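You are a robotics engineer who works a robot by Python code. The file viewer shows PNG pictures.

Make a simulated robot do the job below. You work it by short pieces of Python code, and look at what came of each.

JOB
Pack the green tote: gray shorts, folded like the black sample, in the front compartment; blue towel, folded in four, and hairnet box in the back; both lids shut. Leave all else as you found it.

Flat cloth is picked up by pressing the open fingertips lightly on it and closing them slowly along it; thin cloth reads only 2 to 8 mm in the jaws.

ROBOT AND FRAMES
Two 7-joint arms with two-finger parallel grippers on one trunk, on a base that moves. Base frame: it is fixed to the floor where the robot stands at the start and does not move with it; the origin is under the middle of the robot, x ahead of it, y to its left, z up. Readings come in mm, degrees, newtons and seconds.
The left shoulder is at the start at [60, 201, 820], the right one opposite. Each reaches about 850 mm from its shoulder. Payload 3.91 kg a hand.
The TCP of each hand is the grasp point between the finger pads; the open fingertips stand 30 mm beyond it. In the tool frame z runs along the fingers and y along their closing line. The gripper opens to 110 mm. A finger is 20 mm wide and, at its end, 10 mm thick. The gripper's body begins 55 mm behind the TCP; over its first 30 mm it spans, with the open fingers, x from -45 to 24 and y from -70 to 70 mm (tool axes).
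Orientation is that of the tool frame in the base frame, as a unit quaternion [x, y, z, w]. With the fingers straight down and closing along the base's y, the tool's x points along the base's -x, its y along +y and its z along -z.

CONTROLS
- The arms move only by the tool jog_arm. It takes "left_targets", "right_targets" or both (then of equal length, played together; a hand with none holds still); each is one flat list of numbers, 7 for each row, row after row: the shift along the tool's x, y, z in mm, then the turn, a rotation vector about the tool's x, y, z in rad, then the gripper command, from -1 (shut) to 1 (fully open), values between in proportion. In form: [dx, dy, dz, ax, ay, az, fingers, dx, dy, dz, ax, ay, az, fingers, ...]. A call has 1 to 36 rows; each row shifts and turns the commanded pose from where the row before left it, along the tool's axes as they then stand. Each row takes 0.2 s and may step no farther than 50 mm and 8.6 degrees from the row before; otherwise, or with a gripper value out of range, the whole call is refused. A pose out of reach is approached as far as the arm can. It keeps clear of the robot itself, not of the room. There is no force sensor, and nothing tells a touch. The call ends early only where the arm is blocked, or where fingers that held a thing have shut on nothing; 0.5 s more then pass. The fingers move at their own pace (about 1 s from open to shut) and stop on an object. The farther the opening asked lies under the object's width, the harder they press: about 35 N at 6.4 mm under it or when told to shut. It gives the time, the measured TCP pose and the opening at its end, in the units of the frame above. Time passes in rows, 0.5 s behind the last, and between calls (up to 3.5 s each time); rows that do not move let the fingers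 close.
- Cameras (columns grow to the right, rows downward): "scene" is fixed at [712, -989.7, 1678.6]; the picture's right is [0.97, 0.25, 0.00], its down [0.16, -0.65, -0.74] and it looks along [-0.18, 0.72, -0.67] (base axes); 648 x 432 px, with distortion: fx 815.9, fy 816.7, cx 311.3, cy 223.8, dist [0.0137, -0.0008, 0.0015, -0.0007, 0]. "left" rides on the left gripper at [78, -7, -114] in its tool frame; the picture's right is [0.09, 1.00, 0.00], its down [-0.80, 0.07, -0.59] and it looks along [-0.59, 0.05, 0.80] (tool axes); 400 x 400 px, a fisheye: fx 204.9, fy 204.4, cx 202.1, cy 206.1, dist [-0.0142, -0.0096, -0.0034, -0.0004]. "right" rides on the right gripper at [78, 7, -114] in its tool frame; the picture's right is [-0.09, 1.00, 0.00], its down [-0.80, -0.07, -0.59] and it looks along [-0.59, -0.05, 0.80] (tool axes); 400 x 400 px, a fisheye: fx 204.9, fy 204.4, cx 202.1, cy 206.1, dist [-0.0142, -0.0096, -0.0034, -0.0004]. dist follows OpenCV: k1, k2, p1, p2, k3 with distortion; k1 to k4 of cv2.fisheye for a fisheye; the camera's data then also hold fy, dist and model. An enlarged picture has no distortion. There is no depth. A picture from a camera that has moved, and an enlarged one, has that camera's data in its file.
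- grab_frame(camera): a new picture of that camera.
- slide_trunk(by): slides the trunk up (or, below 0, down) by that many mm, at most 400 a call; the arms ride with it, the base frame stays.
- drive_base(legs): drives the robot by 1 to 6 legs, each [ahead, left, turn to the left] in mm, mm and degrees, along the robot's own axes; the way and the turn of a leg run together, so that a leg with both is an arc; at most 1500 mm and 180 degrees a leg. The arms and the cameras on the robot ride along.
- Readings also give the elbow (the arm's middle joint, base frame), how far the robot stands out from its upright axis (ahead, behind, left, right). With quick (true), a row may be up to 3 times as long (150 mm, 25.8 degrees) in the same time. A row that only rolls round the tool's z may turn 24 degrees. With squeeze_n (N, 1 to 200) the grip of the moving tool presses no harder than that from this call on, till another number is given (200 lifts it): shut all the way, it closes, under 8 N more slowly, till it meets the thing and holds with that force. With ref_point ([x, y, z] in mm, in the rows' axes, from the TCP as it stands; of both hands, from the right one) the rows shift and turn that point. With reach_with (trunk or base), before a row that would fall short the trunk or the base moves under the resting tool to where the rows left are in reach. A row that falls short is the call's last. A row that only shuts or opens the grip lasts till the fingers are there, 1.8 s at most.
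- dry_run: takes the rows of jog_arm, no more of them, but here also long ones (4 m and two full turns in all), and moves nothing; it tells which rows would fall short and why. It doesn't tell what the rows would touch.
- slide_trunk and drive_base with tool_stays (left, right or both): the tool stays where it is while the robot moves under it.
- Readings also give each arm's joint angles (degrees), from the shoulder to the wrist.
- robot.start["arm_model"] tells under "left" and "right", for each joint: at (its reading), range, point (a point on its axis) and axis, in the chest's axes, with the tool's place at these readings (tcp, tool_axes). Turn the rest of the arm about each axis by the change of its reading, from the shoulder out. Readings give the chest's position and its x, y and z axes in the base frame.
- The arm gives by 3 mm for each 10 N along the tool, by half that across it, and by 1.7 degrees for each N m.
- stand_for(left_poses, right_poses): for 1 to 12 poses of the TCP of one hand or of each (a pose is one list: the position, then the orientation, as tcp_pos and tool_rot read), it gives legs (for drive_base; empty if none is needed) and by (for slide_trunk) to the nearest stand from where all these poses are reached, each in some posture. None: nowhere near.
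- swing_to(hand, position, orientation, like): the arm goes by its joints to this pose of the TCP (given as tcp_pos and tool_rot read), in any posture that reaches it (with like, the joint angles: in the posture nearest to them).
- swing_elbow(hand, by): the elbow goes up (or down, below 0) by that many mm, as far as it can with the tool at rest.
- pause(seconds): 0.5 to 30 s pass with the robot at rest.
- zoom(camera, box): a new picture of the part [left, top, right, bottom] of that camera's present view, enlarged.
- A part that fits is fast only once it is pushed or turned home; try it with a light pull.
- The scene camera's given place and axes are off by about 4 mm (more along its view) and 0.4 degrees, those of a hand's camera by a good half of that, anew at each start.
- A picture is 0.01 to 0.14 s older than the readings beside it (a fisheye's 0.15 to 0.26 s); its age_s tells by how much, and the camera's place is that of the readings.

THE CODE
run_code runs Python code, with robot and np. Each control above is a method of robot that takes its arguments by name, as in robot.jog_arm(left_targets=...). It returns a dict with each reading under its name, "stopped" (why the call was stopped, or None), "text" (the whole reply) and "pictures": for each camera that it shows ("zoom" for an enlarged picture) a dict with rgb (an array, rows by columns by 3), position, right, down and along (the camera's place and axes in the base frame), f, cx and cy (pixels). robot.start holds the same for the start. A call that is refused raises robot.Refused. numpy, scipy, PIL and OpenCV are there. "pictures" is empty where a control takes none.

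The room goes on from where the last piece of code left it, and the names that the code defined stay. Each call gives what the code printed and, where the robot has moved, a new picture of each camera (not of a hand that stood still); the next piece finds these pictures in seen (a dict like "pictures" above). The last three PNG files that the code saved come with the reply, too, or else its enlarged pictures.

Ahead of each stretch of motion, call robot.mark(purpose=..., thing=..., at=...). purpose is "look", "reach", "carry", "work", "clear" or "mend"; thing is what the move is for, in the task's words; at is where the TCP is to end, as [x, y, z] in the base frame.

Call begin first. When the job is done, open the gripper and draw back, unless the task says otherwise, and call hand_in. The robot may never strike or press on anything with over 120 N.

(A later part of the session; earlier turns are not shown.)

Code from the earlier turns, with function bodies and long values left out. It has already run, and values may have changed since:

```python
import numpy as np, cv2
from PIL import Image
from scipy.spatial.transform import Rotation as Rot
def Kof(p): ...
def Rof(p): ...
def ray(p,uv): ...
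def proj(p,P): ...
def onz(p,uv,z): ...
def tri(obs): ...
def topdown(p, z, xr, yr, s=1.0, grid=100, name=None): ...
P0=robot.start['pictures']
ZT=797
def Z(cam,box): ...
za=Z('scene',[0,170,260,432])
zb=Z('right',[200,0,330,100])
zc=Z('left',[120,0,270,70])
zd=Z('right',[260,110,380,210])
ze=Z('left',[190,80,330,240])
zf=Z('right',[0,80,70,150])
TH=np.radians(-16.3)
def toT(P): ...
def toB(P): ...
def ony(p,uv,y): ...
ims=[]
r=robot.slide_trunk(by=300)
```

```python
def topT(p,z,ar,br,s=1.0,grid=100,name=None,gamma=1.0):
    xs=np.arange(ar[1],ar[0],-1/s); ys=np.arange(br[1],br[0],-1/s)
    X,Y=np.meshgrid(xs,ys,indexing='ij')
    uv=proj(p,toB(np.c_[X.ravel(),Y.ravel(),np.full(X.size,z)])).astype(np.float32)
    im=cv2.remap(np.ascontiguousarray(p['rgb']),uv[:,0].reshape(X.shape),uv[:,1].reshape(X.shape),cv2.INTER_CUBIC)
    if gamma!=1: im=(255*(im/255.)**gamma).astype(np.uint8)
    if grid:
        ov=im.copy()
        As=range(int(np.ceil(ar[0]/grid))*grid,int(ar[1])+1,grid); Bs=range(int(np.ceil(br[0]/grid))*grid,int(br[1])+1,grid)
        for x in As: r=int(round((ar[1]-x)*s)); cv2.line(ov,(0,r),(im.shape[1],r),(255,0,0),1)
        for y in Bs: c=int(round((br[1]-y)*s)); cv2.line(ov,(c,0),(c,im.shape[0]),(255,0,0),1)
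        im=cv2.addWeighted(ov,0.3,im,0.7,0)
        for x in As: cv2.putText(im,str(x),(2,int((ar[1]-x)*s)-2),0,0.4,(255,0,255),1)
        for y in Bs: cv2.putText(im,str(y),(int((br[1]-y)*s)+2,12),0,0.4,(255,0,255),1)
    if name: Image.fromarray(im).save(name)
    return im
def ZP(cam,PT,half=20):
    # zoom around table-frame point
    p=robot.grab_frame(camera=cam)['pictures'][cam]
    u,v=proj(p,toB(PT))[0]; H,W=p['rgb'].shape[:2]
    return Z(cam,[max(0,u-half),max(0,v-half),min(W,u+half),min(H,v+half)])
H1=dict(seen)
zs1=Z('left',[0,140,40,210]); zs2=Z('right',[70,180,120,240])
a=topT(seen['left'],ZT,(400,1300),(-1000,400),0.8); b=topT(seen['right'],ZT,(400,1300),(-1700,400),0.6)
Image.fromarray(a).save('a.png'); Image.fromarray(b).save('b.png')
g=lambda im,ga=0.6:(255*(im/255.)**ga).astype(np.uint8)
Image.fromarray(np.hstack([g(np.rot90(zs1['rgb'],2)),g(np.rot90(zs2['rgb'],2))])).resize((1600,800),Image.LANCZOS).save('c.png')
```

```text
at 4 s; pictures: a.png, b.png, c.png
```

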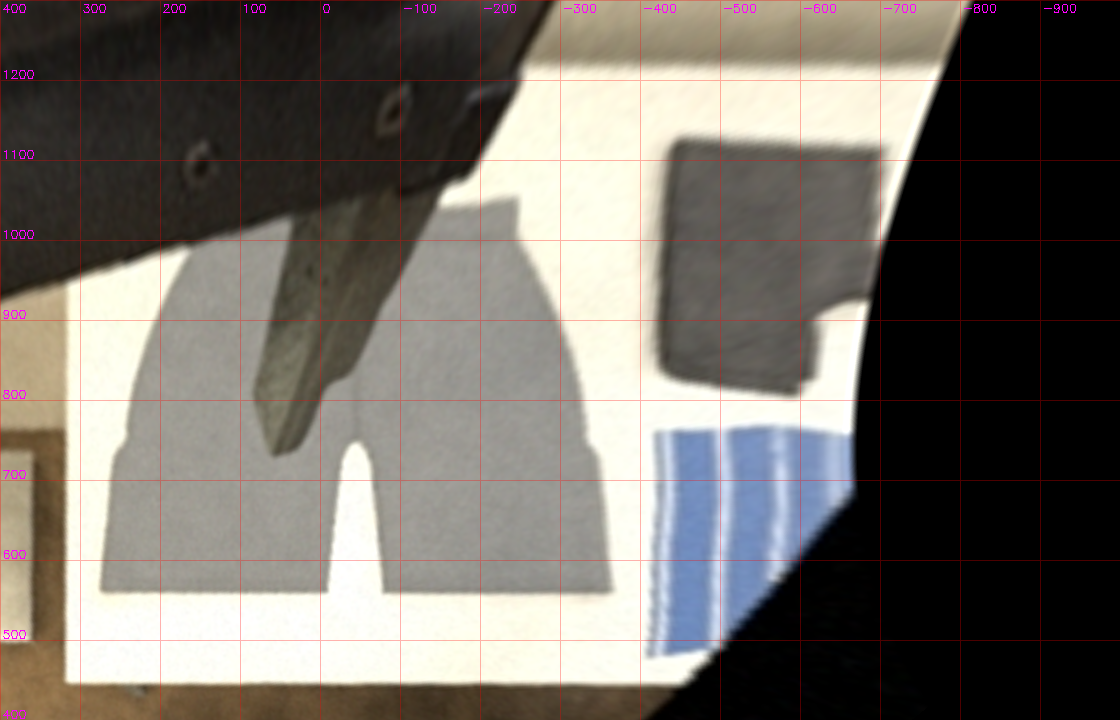

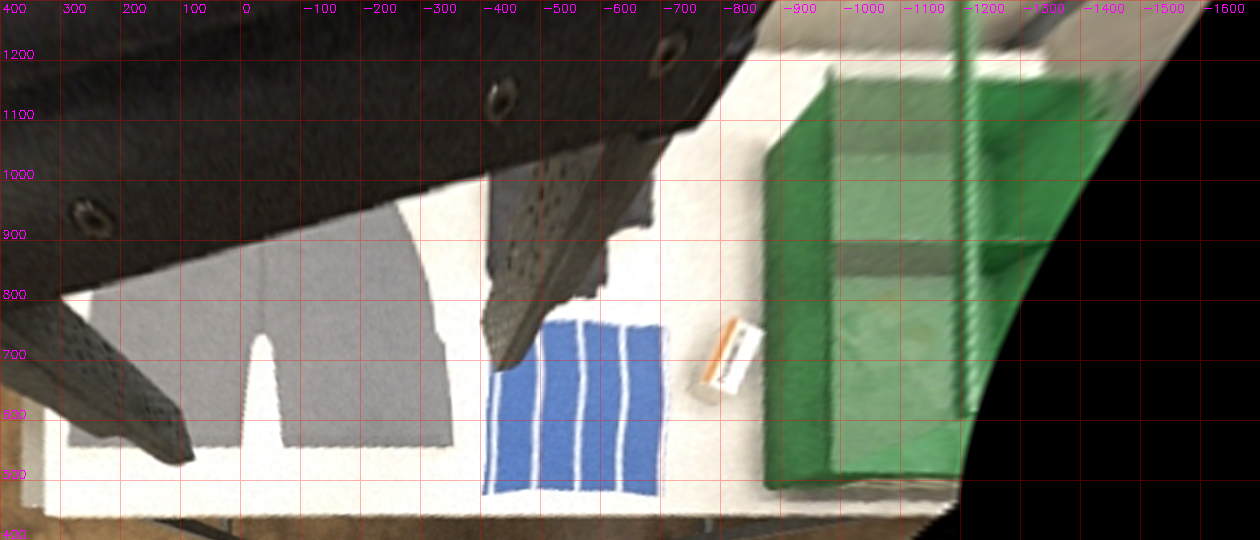

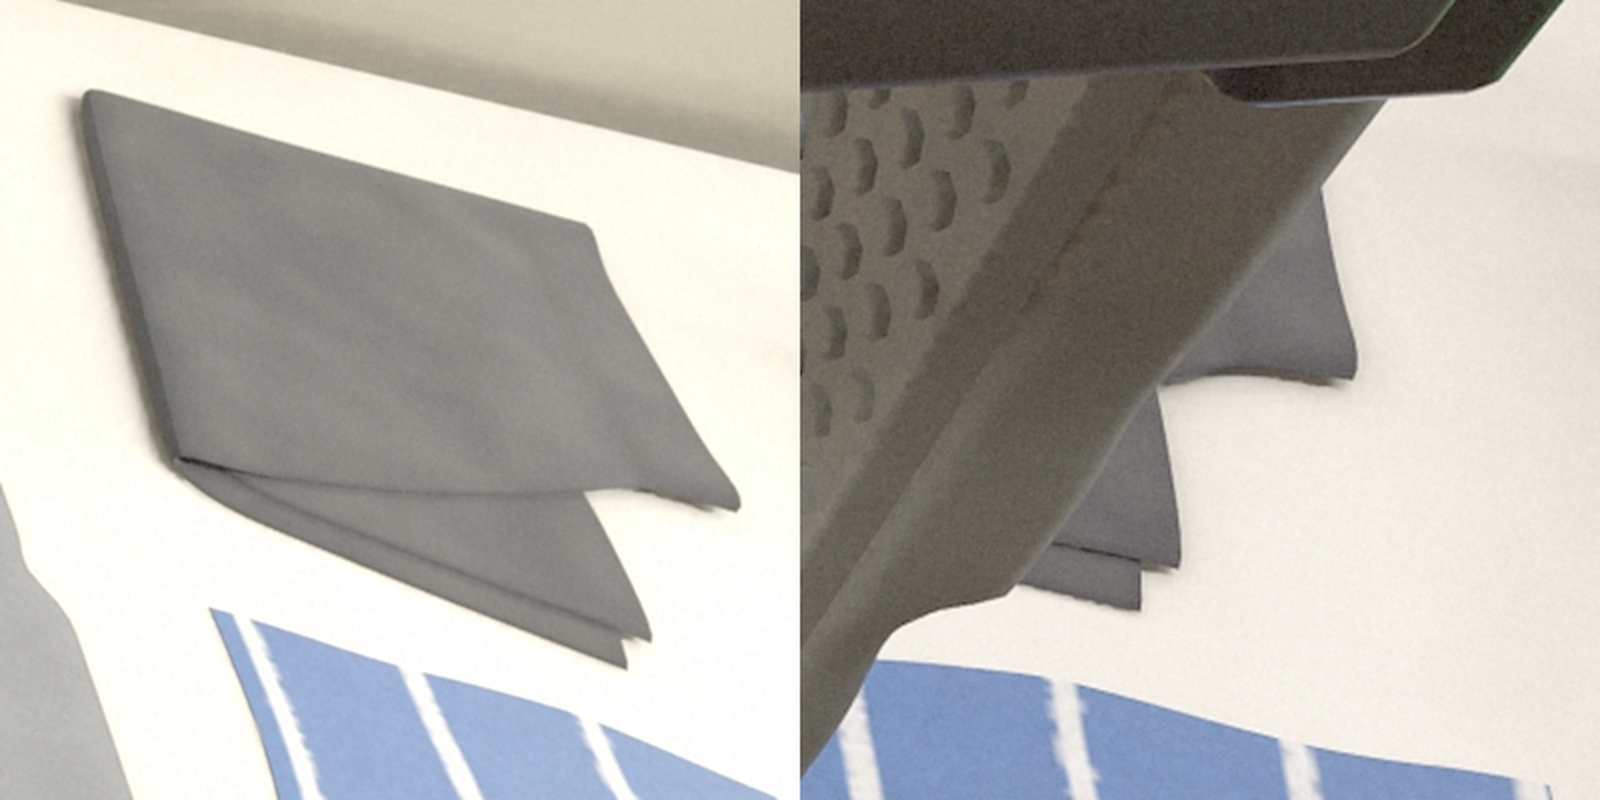

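```python
im=topT(zs1,ZT+12,(750,1200),(-780,-350),2.0,grid=50,gamma=0.8)
Image.fromarray(im).save('a.png')
q1=Z('left',[0,145,20,170]); q2=Z('left',[5,140,30,165]); q3=Z('left',[0,165,25,200])
def st(im):
    im=im.astype(float); return np.clip((im-25)/(110-25)*255,0,255).astype(np.uint8)
Image.fromarray(np.hstack([st(np.rot90(q['rgb'],2)) for q in(q1,q2,q3)])).resize((1800,600),Image.LANCZOS).save('b.png')
t1=Z('right',[0,110,70,200]); t2=Z('right',[0,170,70,270])
Image.fromarray(np.hstack([g(np.rot90(q['rgb'],2),0.8) for q in(t1,t2)])).resize((1600,800),Image.LANCZOS).save('c.png')
```

```text
at 4 s; pictures: a.png, b.png, c.png
```

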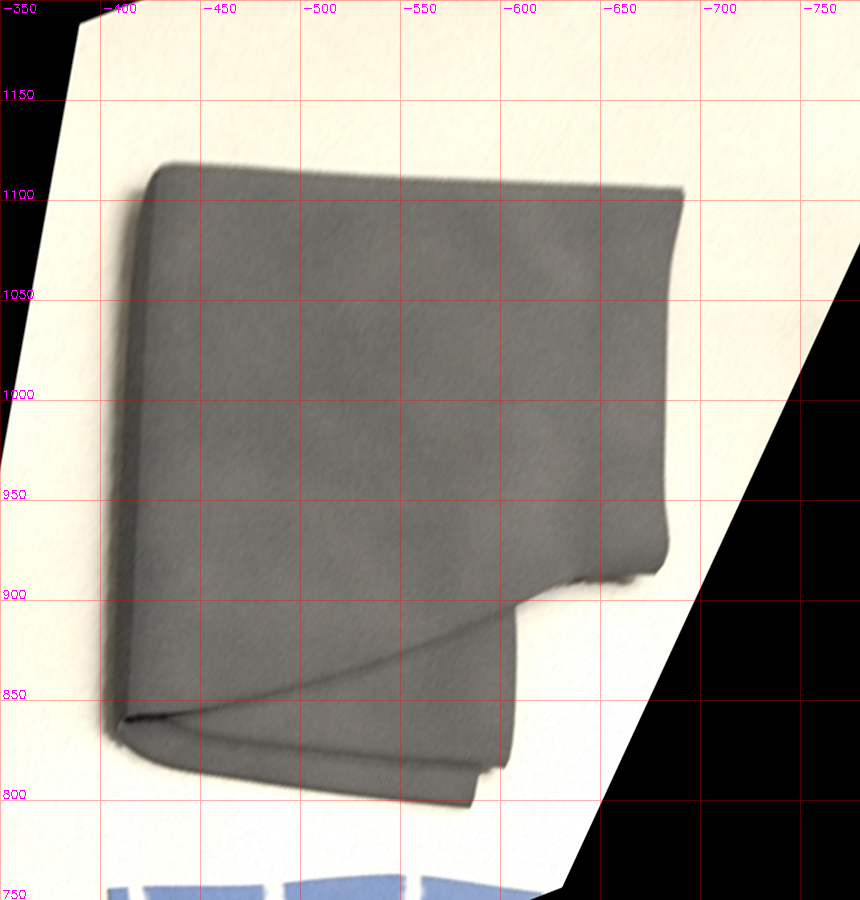

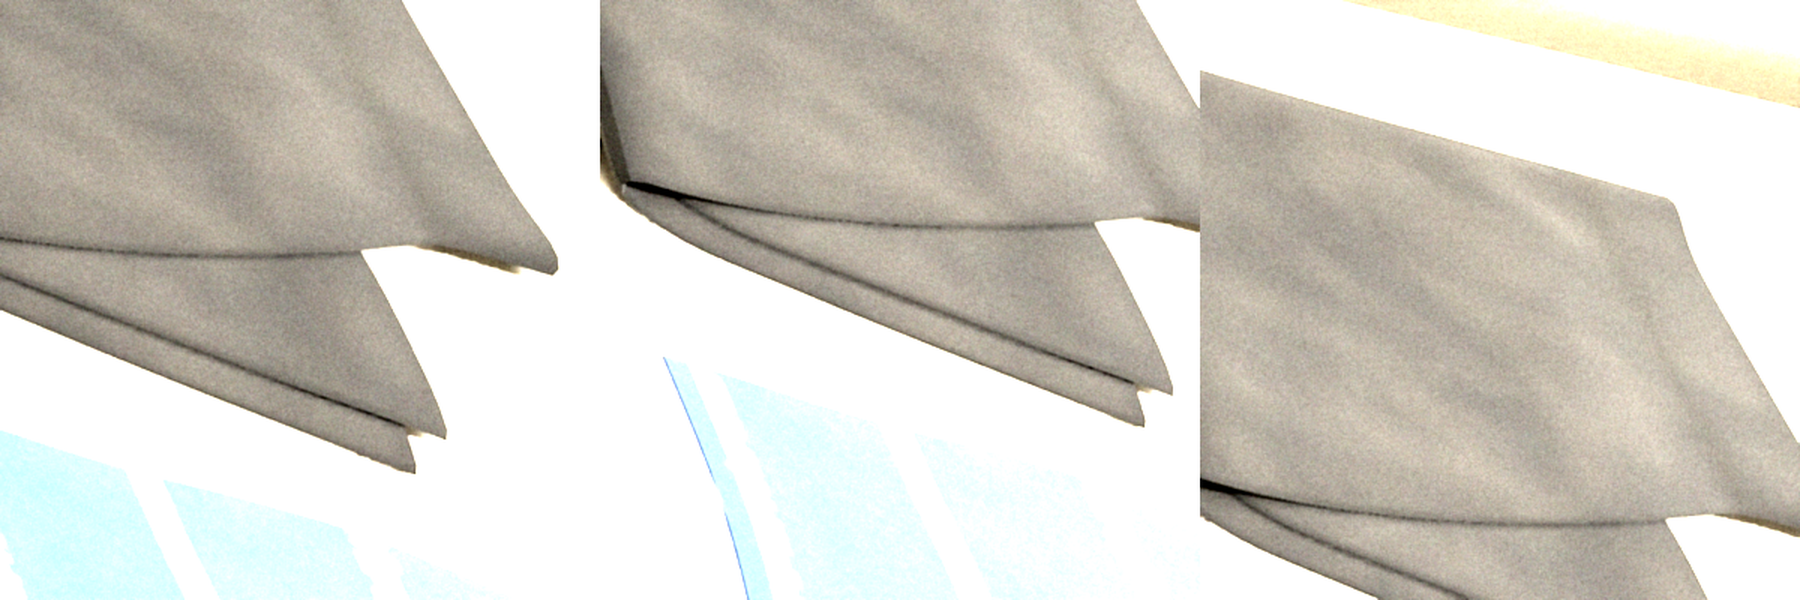

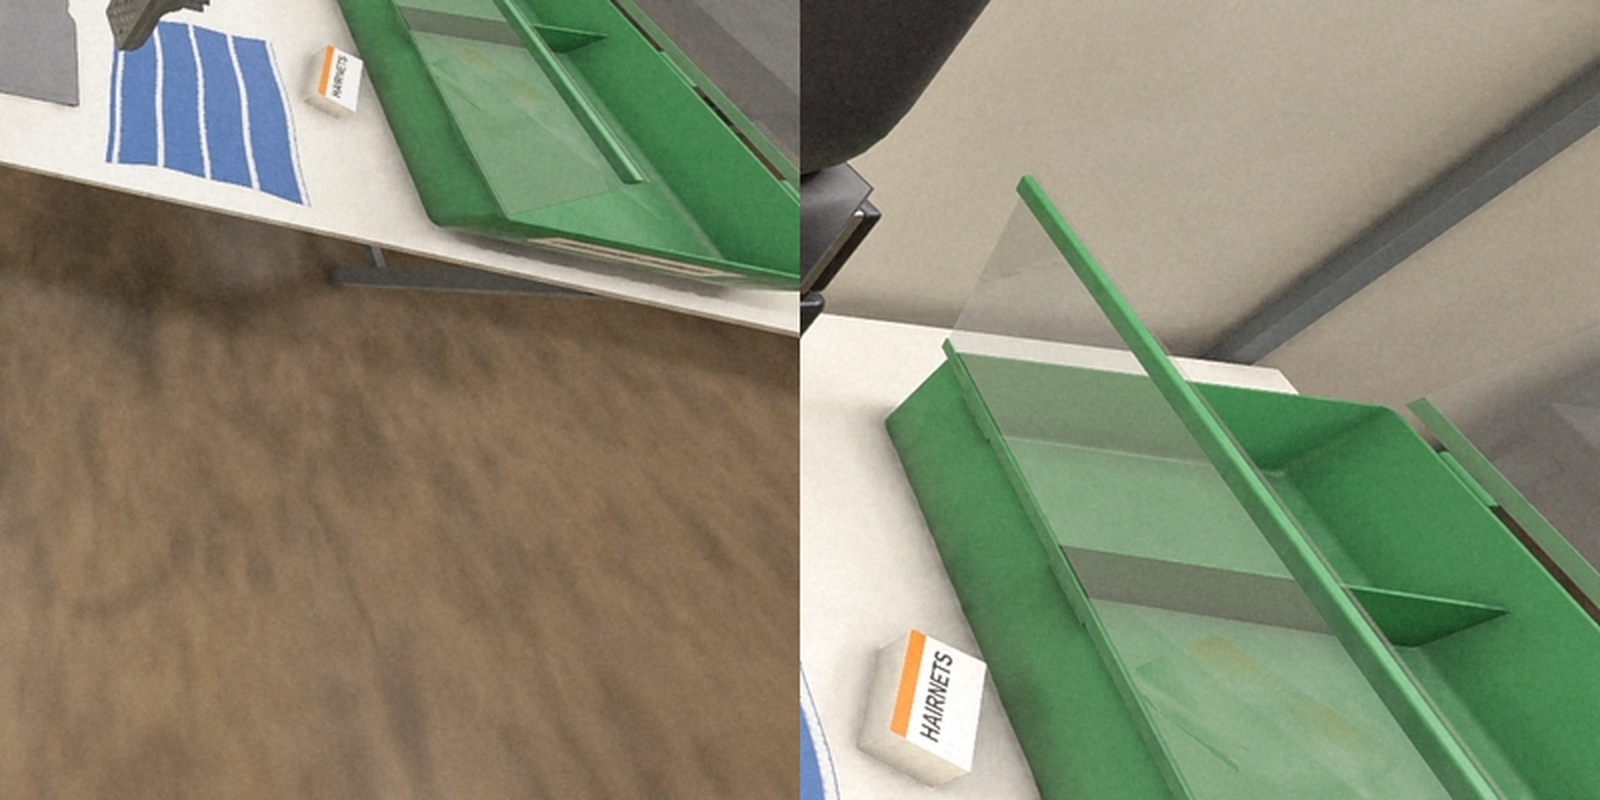

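```python
pts={'tc':(450,322),'hLo':(557,286),'hLi':(558,-3),'hRi':(558,-72),'hRo':(558,-357),'cr':(749,-38),'wR':(1050,-247),'tw':(478,-405)}
base={c:robot.grab_frame(camera=c)['pictures'][c] for c in('scene','left','right')}
ZZ={}
rows=[]
for c in('scene','left','right'):
    row=[]
    for k,(a_,b_) in pts.items():
        u,v=proj(base[c],toB([a_,b_,ZT]))[0]; H,W=base[c]['rgb'].shape[:2]; h=30 if c=='scene' else 14
        if 0<u<W and 0<v<H:
            p=Z(c,[max(0,u-h),max(0,v-h),min(W,u+h),min(H,v+h)]); ZZ[c,k]=p
            im=topT(p,ZT,(a_-25,a_+25),(b_-25,b_+25),4.5,grid=10)
        else: im=np.zeros((225,225,3),np.uint8)
        row.append(im[:225,:225])
    rows.append(np.hstack(row))
Image.fromarray(np.vstack(rows)).save('a.png')
```

```text
at 4 s; pictures: a.png
```

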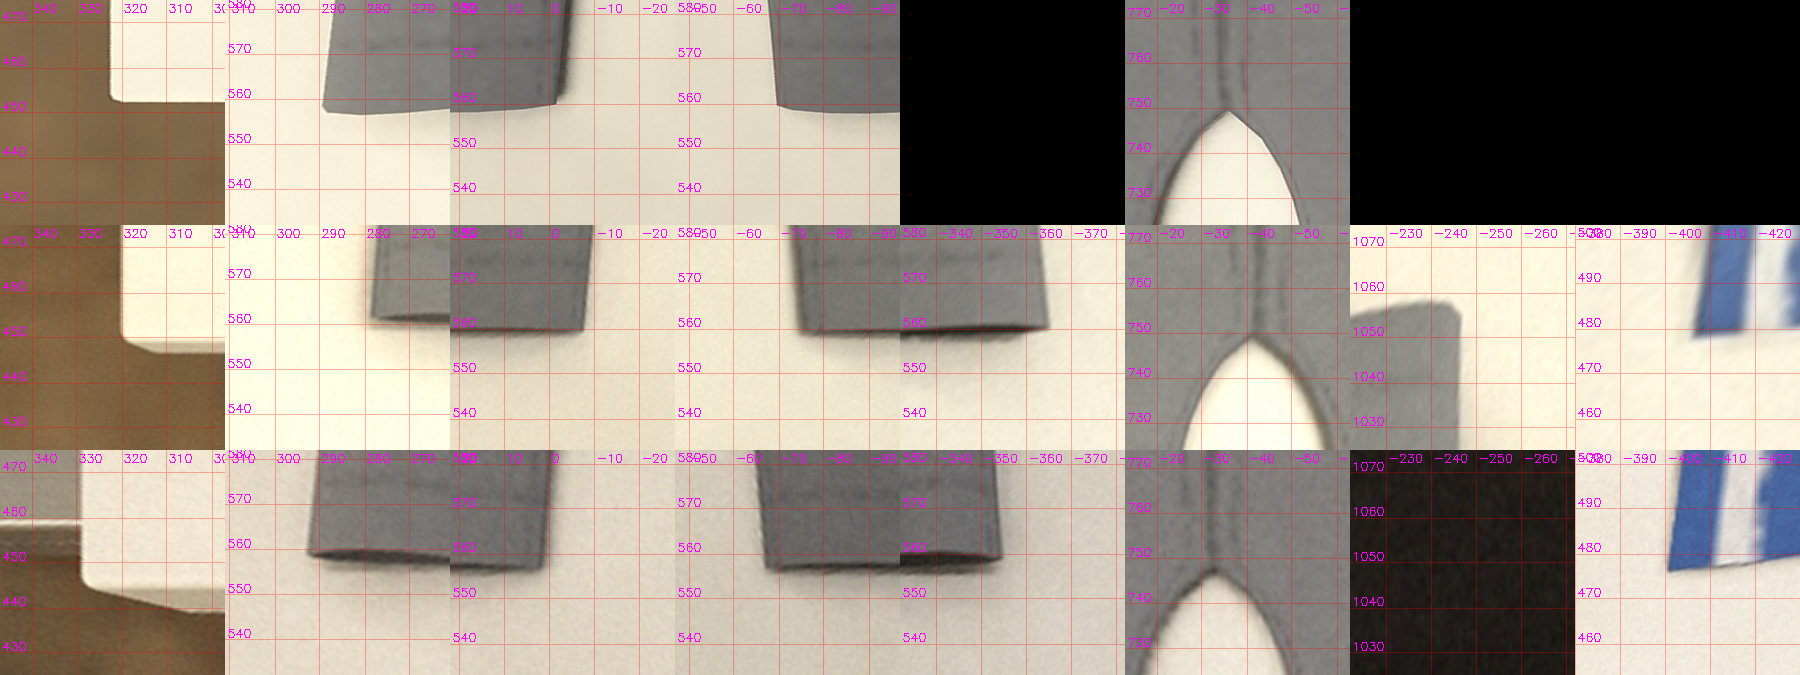

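```python
pk={'tc':{'scene':(452.5,322.6),'left':(449.9,319.9),'right':(445,328.8)},
'hLo':{'scene':(557.3,289.2),'left':(561.8,278.3),'right':(559.1,292.6)},
'hLi':{'scene':(559.9,-1.8),'left':(559.7,-7.6),'right':(556.8,1.3)},
'hRi':{'scene':(559.7,-69.9),'left':(559,-75),'right':(556.8,-67.2)},
'hRo':{'left':(560.3,-364.9),'right':(559,-354.7)},
'cr':{'scene':(749.3,-36.1),'left':(749,-41.4),'right':(747.3,-32.8)},
'tw':{'left':(477.9,-406.2),'right':(476.1,-400.7)}}
for k,d in pk.items():
    X,e=tri([(base[c],proj(base[c],toB([*ab,ZT]))[0]) for c,ab in d.items()]); print(k,toT(X).round(1),e)
AM=robot.start['arm_model']
def fk(h,q,full=False):
    m=AM[h]; Rm=np.eye(3); t=np.zeros(3); pts=[]
    for i in range(7):
        p=np.array(m['point'][i]); ax=np.array(m['axis'][i]); ax=ax/np.linalg.norm(ax)
        pts.append(Rm@p+t)
        Ri=Rot.from_rotvec(ax*np.radians(q[i]-m['at'][i])).as_matrix()
        t=t+Rm@(p-Ri@p); Rm=Rm@Ri
    P=Rm@np.array(m['tcp'])+t; Rt=Rm@np.array(m['tool_axes']).T
    return (P,Rt,np.array(pts)) if full else (P,Rt)
from scipy.optimize import least_squares
def ik(h,P,Rt,q0,w=0.02,marg=2):
    rg=np.array(AM[h]['range']); lo=rg[:,0]+marg; hi=rg[:,1]-marg
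    def f(q):
        p,r_=fk(h,q); return np.r_[p-P,Rot.from_matrix(r_@Rt.T).as_rotvec()*300,w*(q-q0)]
    s=least_squares(f,np.clip(q0,lo+.1,hi-.1),bounds=(lo,hi),xtol=1e-4,ftol=1e-5)
    return s.x,np.linalg.norm(s.fun[:6])
for h in('left','right'):
    P,Rt,pp=fk(h,AM[h]['at'],True); print(h,np.linalg.norm(pp[3]-pp[1]),np.linalg.norm(pp[5]-pp[3]),np.linalg.norm(P-pp[5]))
    q=np.array(AM[h]['at']); q[3]=2; P,Rt,pp=fk(h,q,True); print(np.linalg.norm(pp[5]-pp[1]))
```

```text
tc [448.8 323.7 797. ] [3.3, 3.9, 5.7]
hLo [558.5 280.3 806. ] [2.8, 3.5, 5.2]
hLi [558.3  -3.1 800. ] [2.7, 3.3, 4.3]
hRi [558.1 -70.7 799.3] [2.5, 3.0, 3.6]
hRo [ 555.5 -352.7  809.9] [1.3, 1.3]
cr [747.5 -37.  799.4] [2.4, 3.3, 3.9]
tw [ 475.8 -399.3  803.5] [1.2, 1.2]
left 337.98396411664265 311.96099115113736 205.00031707292553
649.8461663590131
right 338.02387489643394 312.02862048216025 205.00012195118325
649.9542384997875
at 4 s; pictures: none, as the robot has not moved
```

```python
R0=np.diag([-1.,1,-1]); RT=Rot.from_euler('z',TH).as_matrix()
def ori(yaw=0,roll=0,pitch=0):
    return RT@Rot.from_euler('z',yaw,degrees=True).as_matrix()@Rot.from_euler('x',roll,degrees=True).as_matrix()@Rot.from_euler('y',-pitch,degrees=True).as_matrix()@R0
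def tip(a,b,z,yaw=0,roll=0,pitch=0):
    Rm=ori(yaw,roll,pitch); return (toB([a,b,z])-30*Rm[:,2],Rm)
STATE={'r':r}
def meas(h,r=None):
    r=r or STATE['r']; return (np.array(r[h+'_tcp_pos'],float),Rot.from_quat(r[h+'_tool_rot']).as_matrix())
def tipof(pose): return toT(pose[0]+30*pose[1][:,2])
def angs(pose):
    M=RT.T@pose[1]@R0.T; e=Rot.from_matrix(M).as_euler('ZXY',degrees=True); return np.array([e[0],e[1],-e[2]])
def gcmd(w): return float(np.clip(w/55-1,-1,1))
def rows_from(start,poses,grips):
    out=[];P,Rm=start
    for (P2,R2),g_ in zip(poses,grips):
        out+=list(Rm.T@(P2-P))+list(Rot.from_matrix(Rm.T@R2).as_rotvec())+[g_]; P,Rm=P2,R2
    return [float(v) for v in out]
def lerp(p,q,s):
    rv=Rot.from_matrix(p[1].T@q[1]).as_rotvec()
    return (p[0]+(q[0]-p[0])*s,p[1]@Rot.from_rotvec(rv*s).as_matrix())
def tostand(pose,stand):
    # pose as it would be relative to the robot now, were the robot at stand (a,b,phi)
    x,y,hd=STATE['r']['robot x, y, heading']
    Rs=Rot.from_euler('z',np.radians(stand[2])+TH).as_matrix(); Ps=toB([stand[0],stand[1],0])
    Rn=Rot.from_euler('z',hd,degrees=True).as_matrix()
    return (Rn@Rs.T@(pose[0]-Ps)+[x,y,0],Rn@Rs.T@pose[1])
def dry(Lp=None,Rp=None,stand=None):
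    kw={}
    for h,ps in(('left',Lp),('right',Rp)):
        if ps:
            if stand is not None: ps=[tostand(p,stand) for p in ps]
            kw[h+'_targets']=rows_from(meas(h),ps,[1]*len(ps))
    return robot.dry_run(**kw)['text']
S0=(345,-525,45); S1=(345,-275,45); S2=(345,-155,45)
print(dry([tip(600,-335,1000),tip(600,-335,797),tip(600,-105,1012)],[tip(1015,-215,950,0,0,20),tip(1015,-215,799,0,0,15),tip(1015,-85,905,0,15,25)],S0))
print(dry([tip(600,-105,1012)],[tip(1015,-85,905,0,15,25)],S1))
print(dry([tip(600,15,1012),tip(600,250,810,0,-30)],[tip(1015,35,905,0,15,25),tip(1015,130,810,0,-20,30)],S2))
```

```text
every row is in reach
every row is in reach
every row is in reach
at 4 s; pictures: scene
```

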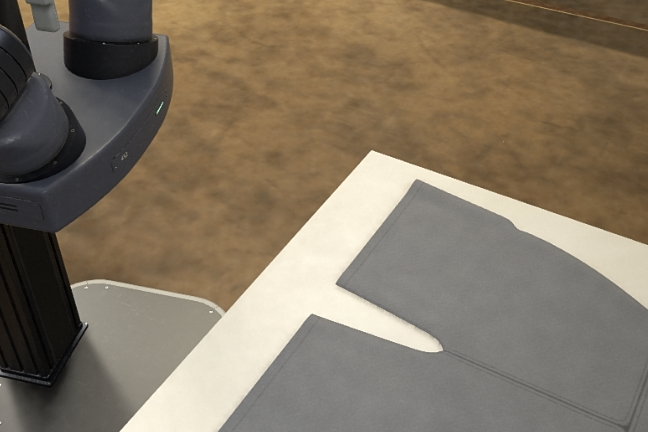

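```python
def standnow():
    x,y,hd=STATE['r']['robot x, y, heading']; p=toT([x,y,0]); return (round(p[0],1),round(p[1],1),round(hd-np.degrees(TH),1))
def leg_to(stand,frm=None):
    frm=frm or standnow()
    d=np.array(stand[:2],float)-frm[:2]; th=np.radians(stand[2]-frm[2]); an=-(np.radians(frm[2])+th/2)
    v=np.array([np.cos(an)*d[0]-np.sin(an)*d[1],np.sin(an)*d[0]+np.cos(an)*d[1]])
    if abs(th)>1e-6: v*=(th/2)/np.sin(th/2)
    return [float(v[0]),float(v[1]),float(np.degrees(th))]
def rep(r):
    STATE['r']=r
    print('t',r['time_s'],'stopped',r['stopped'],'stand',standnow(),'chest z',r['chest position'][2])
    for h in('left','right'):
        m=meas(h); print(h,'tip',tipof(m).round(1),'ang',angs(m).round(1),'w',r[h+'_gripper_width'],'q',r[h+'_joint angles'],'elb',toT(r[h+'_elbow']).round())
robot.mark(purpose='reach',thing='gray shorts',at=list(map(float,tip(600,-335,797)[0])))
lg=leg_to(S0); print(lg)
r=robot.drive_base(legs=[lg]); rep(r); print(r['text'])
```

```text
[28.74107999630725, -634.1821384631942, 28.700000000000003]
t 8.1 stopped None stand (np.float64(350.5), np.float64(-539.6), np.float64(45.3)) chest z 1119.3
left tip [ 658.9 -127.5 1266.6] ang [45.   0.1 -0.1] w 110.0 q [-32.0, 36.9, -6.2, 44.8, -14.8, 107.2, 23.4] elb [ 380. -238. 1410.]
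right tip [ 797.9 -552.6 1311. ] ang [45.1  0.1 -0.2] w 110.0 q [8.4, -8.3, 12.6, 77.6, -19.5, 110.9, -3.0] elb [ 579. -748. 1436.]
time_s: 8.1
left_tcp_pos: [596.7, -307.3, 1296.6]
left_tool_rot: [-0.248, 0.969, 0.001, -0.001]
left_gripper_width: 110.0
left_joint angles: [-32.0, 36.9, -6.2, 44.8, -14.8, 107.2, 23.4]
left_elbow: [298.0, -335.0, 1410.0]
right_tcp_pos: [610.8, -754.3, 1341.0]
right_tool_rot: [-0.249, 0.969, 0.0, -0.002]
right_gripper_width: 110.0
right_joint angles: [8.4, -8.3, 12.6, 77.6, -19.5, 110.9, -3.0]
right_elbow: [346.0, -881.0, 1436.0]
trunk travel left (down, up): [-564.0, 26.0]
robot x, y, heading: [185.0, -616.3, 29.0]
stands out: [560.0, 290.0, 300.0, 400.0]
chest position: [189.1, -615.5, 1119.3]
chest axes: [[0.877, 0.4805, -0.0015], [-0.4805, 0.877, 0.0008], [0.0017, 0.0, 1.0]]
at 8 s; pictures: scene, right, left
```

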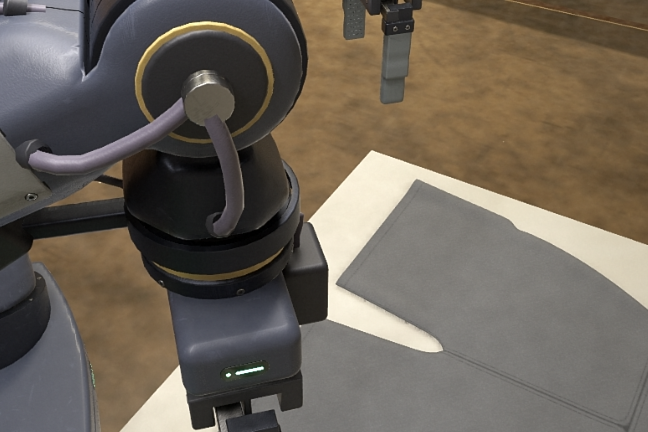

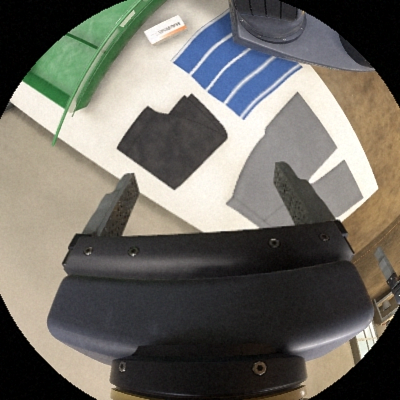

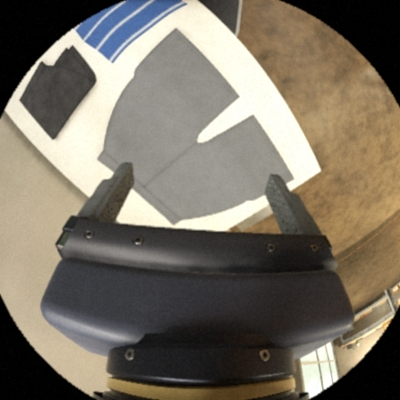

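```python
H2=dict(seen)
zsam=Z('right',[112,85,235,195])
im=topT(zsam,ZT+12,(750,1200),(-780,-350),2.0,grid=50,gamma=0.6); Image.fromarray(im).save('a.png')
zsh=Z('left',[90,20,300,230])
im=topT(H2['left'],ZT+4,(420,1250),(-760,360),1.2,grid=50); Image.fromarray(im).save('b.png')
ztote=Z('right',[20,20,170,150])
Image.fromarray(np.hstack([g(np.rot90(zsam['rgb'],2),0.6),g(np.rot90(ztote['rgb'],2),0.8)])).resize((1600,800),Image.LANCZOS).save('c.png')
```

```text
at 8 s; pictures: a.png, b.png, c.png
```

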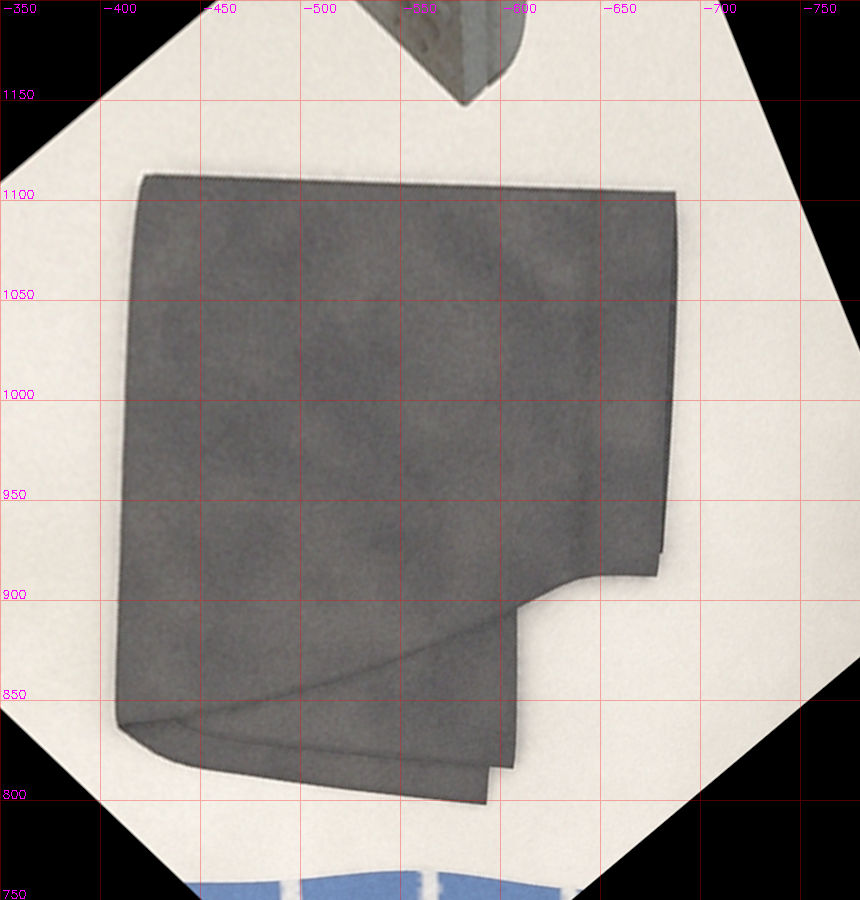

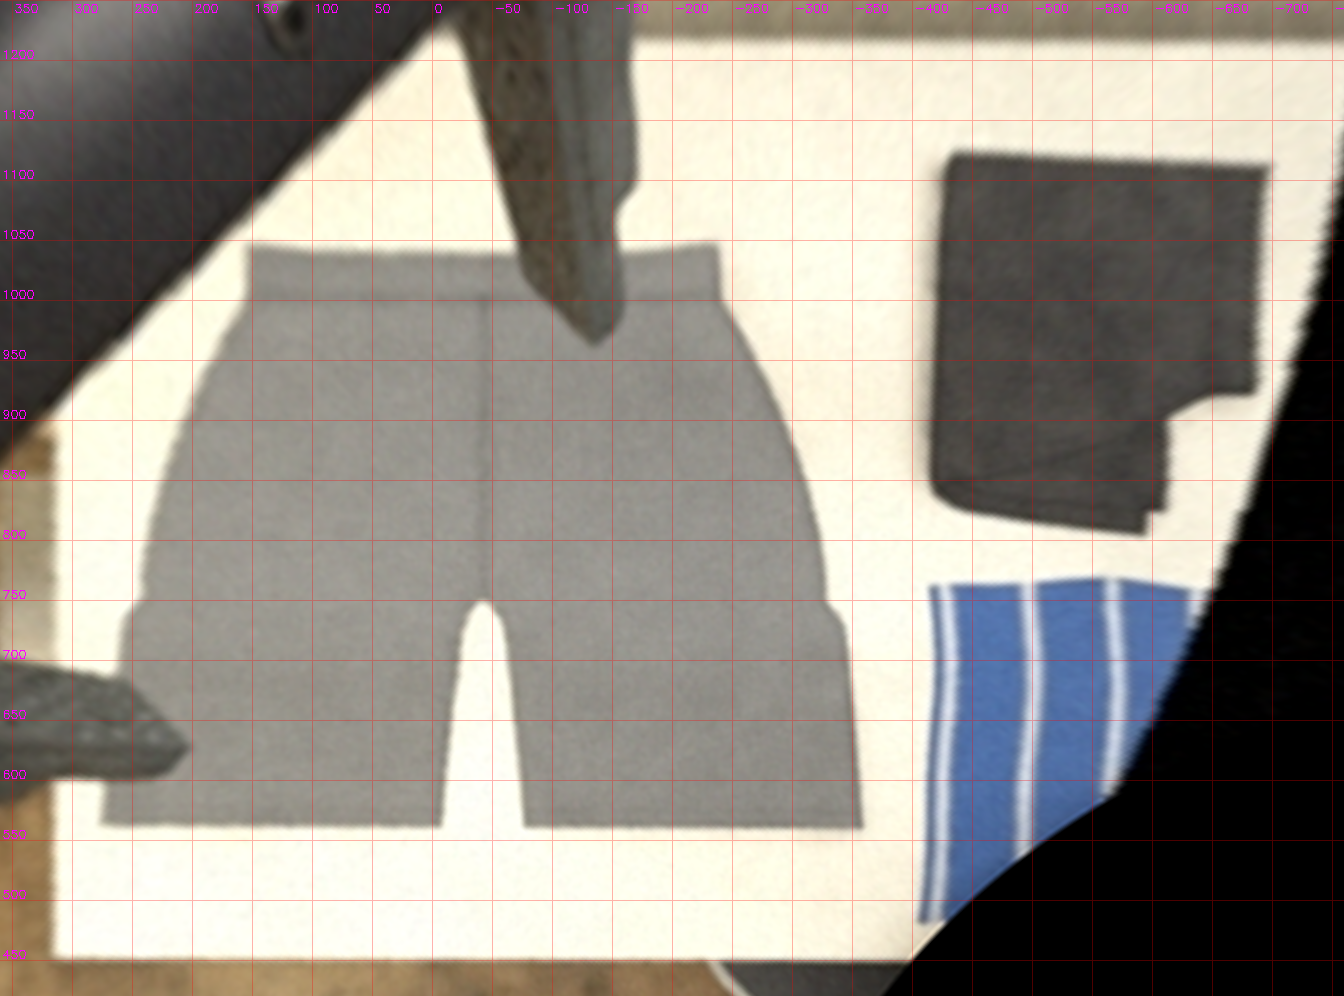

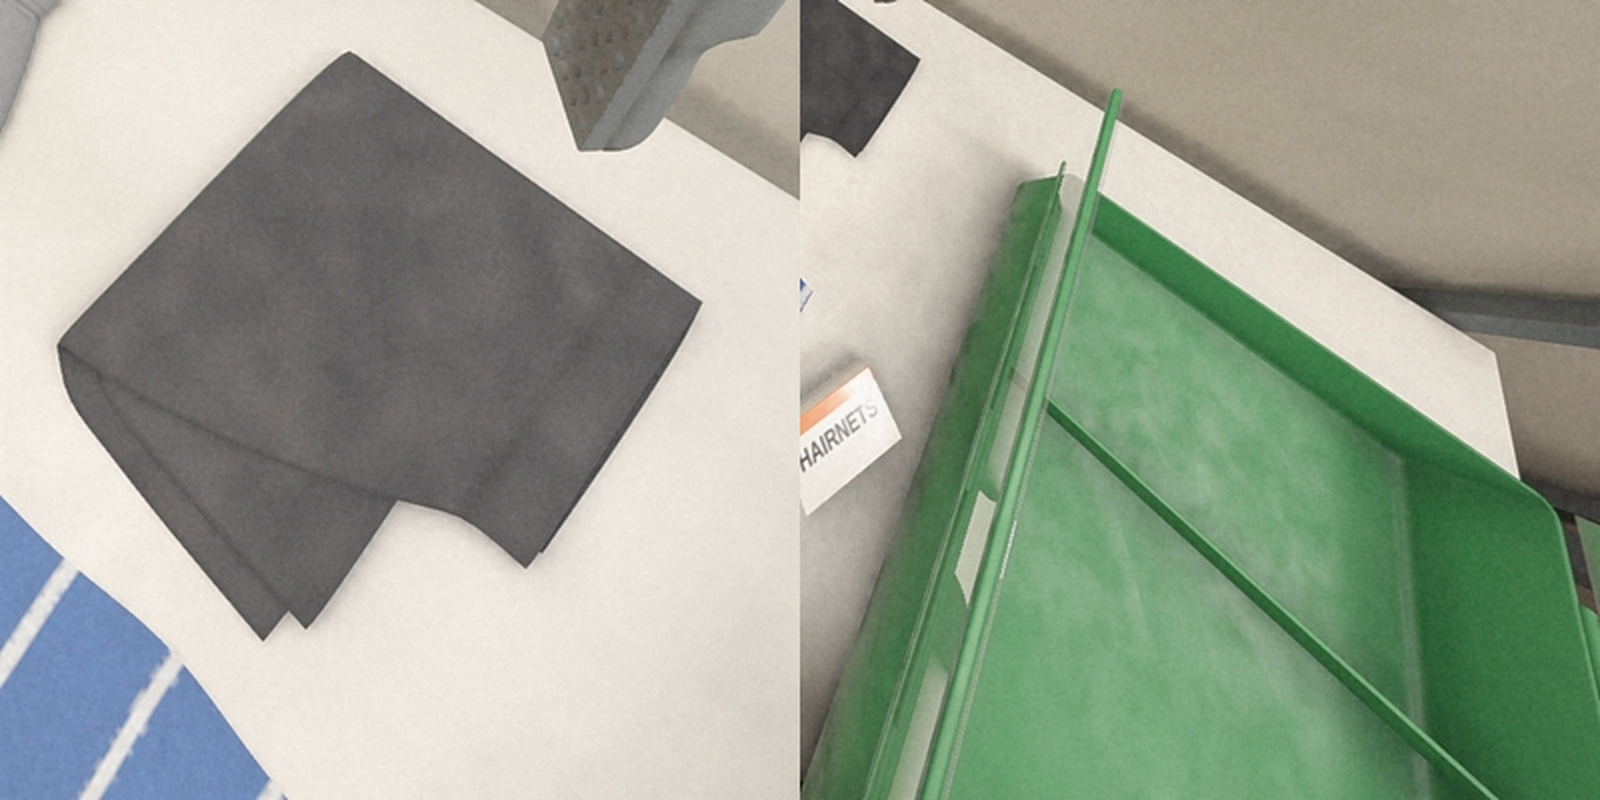

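```python
from scipy.interpolate import PchipInterpolator
CMD={}; GW={'left':110.,'right':110.}
def ease(n,acc=0.25):
    t=np.linspace(0,1,400); v=np.minimum(1,np.minimum(t,1-t)/acc+0.15); s=np.cumsum(v); s=(s-s[0])/(s[-1]-s[0])
    return np.interp(np.arange(1,n+1)/n,t,s)
def spline(ps,knots):
    # smooth path through poses, interpolated at the finger tips
    T=np.array([p[0]+30*p[1][:,2] for p in ps]); rv=np.array([Rot.from_matrix(ps[0][1].T@p[1]).as_rotvec() for p in ps])
    fT=PchipInterpolator(knots,T); fr=PchipInterpolator(knots,rv)
    def f(s):
        Rm=ps[0][1]@Rot.from_rotvec(fr(s)).as_matrix(); return (fT(s)-30*Rm[:,2],Rm)
    return f
def plan(L=None,R=None,gl=None,gr=None,step=42,rstep=7.5,n=None,fromcmd=False,acc=0.25):
    W={h:w for h,w in(('left',L),('right',R)) if w}
    st={h:(CMD[h] if fromcmd and h in CMD else meas(h)) for h in W}
    W={h:[st[h]]+list(w) for h,w in W.items()}
    m=len(next(iter(W.values())))
    seg=np.array([max(max(np.linalg.norm(w[i+1][0]-w[i][0])/step,np.degrees(Rot.from_matrix(w[i][1].T@w[i+1][1]).magnitude())/rstep,1e-3) for w in W.values()) for i in range(m-1)])
    kn=np.r_[0,np.cumsum(seg)]/seg.sum(); F={h:spline(w,kn) for h,w in W.items()}
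    N=n or max(1,int(np.ceil(seg.sum())))
    while True:
        ss=ease(N,acc); out={}; ok=True; PS={}
        for h in W:
            g1=(gl if h=='left' else gr)
            if g1 is None: gs=[GW[h]]*N
            elif callable(g1): gs=[g1((i+1)/N) for i in range(N)]
            else: gs=[g1]*N
            PS[h]=[F[h](s) for s in ss]
            rw=rows_from(st[h],PS[h],[gcmd(x) for x in gs]); A=np.array(rw).reshape(-1,7)
            if np.linalg.norm(A[:,:3],axis=1).max()>(49.5 if n else step*1.12) or np.degrees(np.linalg.norm(A[:,3:6],axis=1)).max()>8.5: ok=False
            out[h]=(rw,gs[-1],PS[h])
        if ok: return out
        N+=1
def run(out,**kw):
    N=len(next(iter(out.values()))[2]); 
    for i0 in range(0,N,36):
        r=robot.jog_arm(**{h+'_targets':o[0][i0*7:(i0+36)*7] for h,o in out.items()},**kw)
        if r['stopped']: break
    for h,o in out.items(): CMD[h]=o[2][-1]; GW[h]=o[1]
    print('rows',N); rep(r)
    for h in out: print(h,'meas-cmd',(tipof(meas(h))-tipof(CMD[h])).round(1))
    if r['stopped'] or 'short' in r['text']: print(r['text'])
    return r
def test(out):
    N=len(next(iter(out.values()))[2])
    print('dry',N,robot.dry_run(**{h+'_targets':o[0][:36*7] for h,o in out.items()})['text'])
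def mark(purpose,thing,pose): robot.mark(purpose=purpose,thing=thing,at=[round(float(v),1) for v in pose[0]])
Lg=tip(595,-327,850,2); Rg=tip(1020,-209,850,0,0,18)
o=plan([Lg],[Rg],gl=38,gr=38); test(o)
mark('reach','gray shorts',Lg); r=run(o)
```

```text
dry 16 every row is in reach
rows 16
t 12.4 stopped None stand (np.float64(350.6), np.float64(-539.7), np.float64(45.3)) chest z 1119.3
left tip [ 594.  -328.6  851.6] ang [ 2.  -0.  -0.1] w 37.6 q [-41.1, 53.7, -3.9, 116.6, -30.2, 25.6, 24.7] elb [ 468. -279. 1369.]
right tip [1019.  -208.5  851.6] ang [ 0.1  0.3 18.2] w 38.2 q [-0.3, 70.8, -1.0, 49.3, -40.7, 52.4, 66.0] elb [ 789. -438. 1225.]
left meas-cmd [-1.  -1.6  1.6]
right meas-cmd [-1.   0.5  1.6]
at 12 s; pictures: scene, right, left
```

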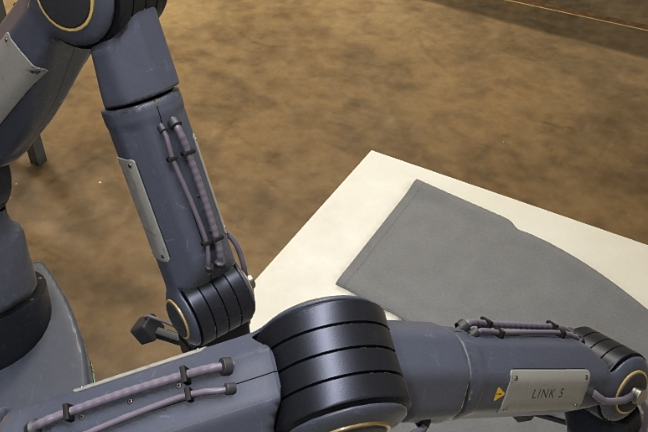

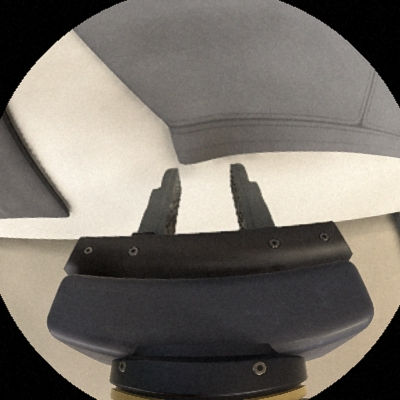

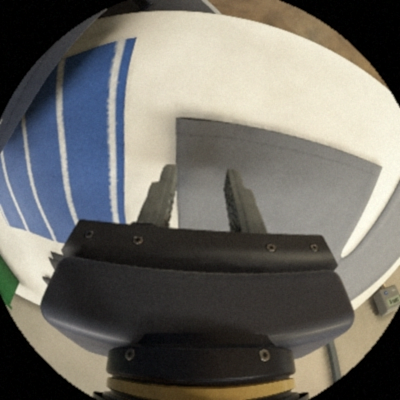

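```python
H3=dict(seen)
feats={'tw':(478,-403,798),'hRo':(559,-357,801),'hRi':(558,-71,801),'hLi':(558,-3,801),'hLo':(558,283,801),'cr':(748,-37,800),'wR':(1046,-236,801),'wL':(1046,160,801),'tw2':(760,-412,798),'s1':(1104,-687,805),'s2':(798,-593,801),'tw3':(476,-700,798)}
views={'S':base['scene'],'L0':P0['left'],'L1':H1['left'],'L2':H2['left'],'L3':H3['left'],'R0':P0['right'],'R1':H1['right'],'R2':H2['right'],'R3':H3['right']}
rows=[]
for vn,p in views.items():
    row=[]
    for k,(a_,b_,z_) in feats.items():
        im=topT(p,z_,(a_-25,a_+25),(b_-25,b_+25),2.4,grid=0)[:120,:120].copy()
        cv2.drawMarker(im,(60,60),(255,0,0),0,7); cv2.putText(im,vn+' '+k,(2,10),0,0.35,(255,0,255),1); row.append(im)
    rows.append(np.hstack(row))
Image.fromarray(np.vstack(rows)).save('a.png')
fl=Z('left',[150,150,260,235]); fr_=Z('right',[145,145,265,235])
def drawfing(p,h,w):
    P,Rm=meas(h); im=cv2.resize(p['rgb'],None,fx=2,fy=2,interpolation=cv2.INTER_CUBIC)
    for sy in(-1,1):
        for x in(-10,10):
            for yy in(w/2,w/2+10):
                u=proj(p,P+Rm@np.array([x,sy*yy,30]))[0]; cv2.drawMarker(im,tuple(int(v) for v in u*2+0.5),(255,0,0),0,7)
    return im
Image.fromarray(np.hstack([drawfing(fl,'left',37.6),drawfing(fr_,'right',38.2)])).save('b.png')
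```

```text
at 12 s; pictures: a.png, b.png
```

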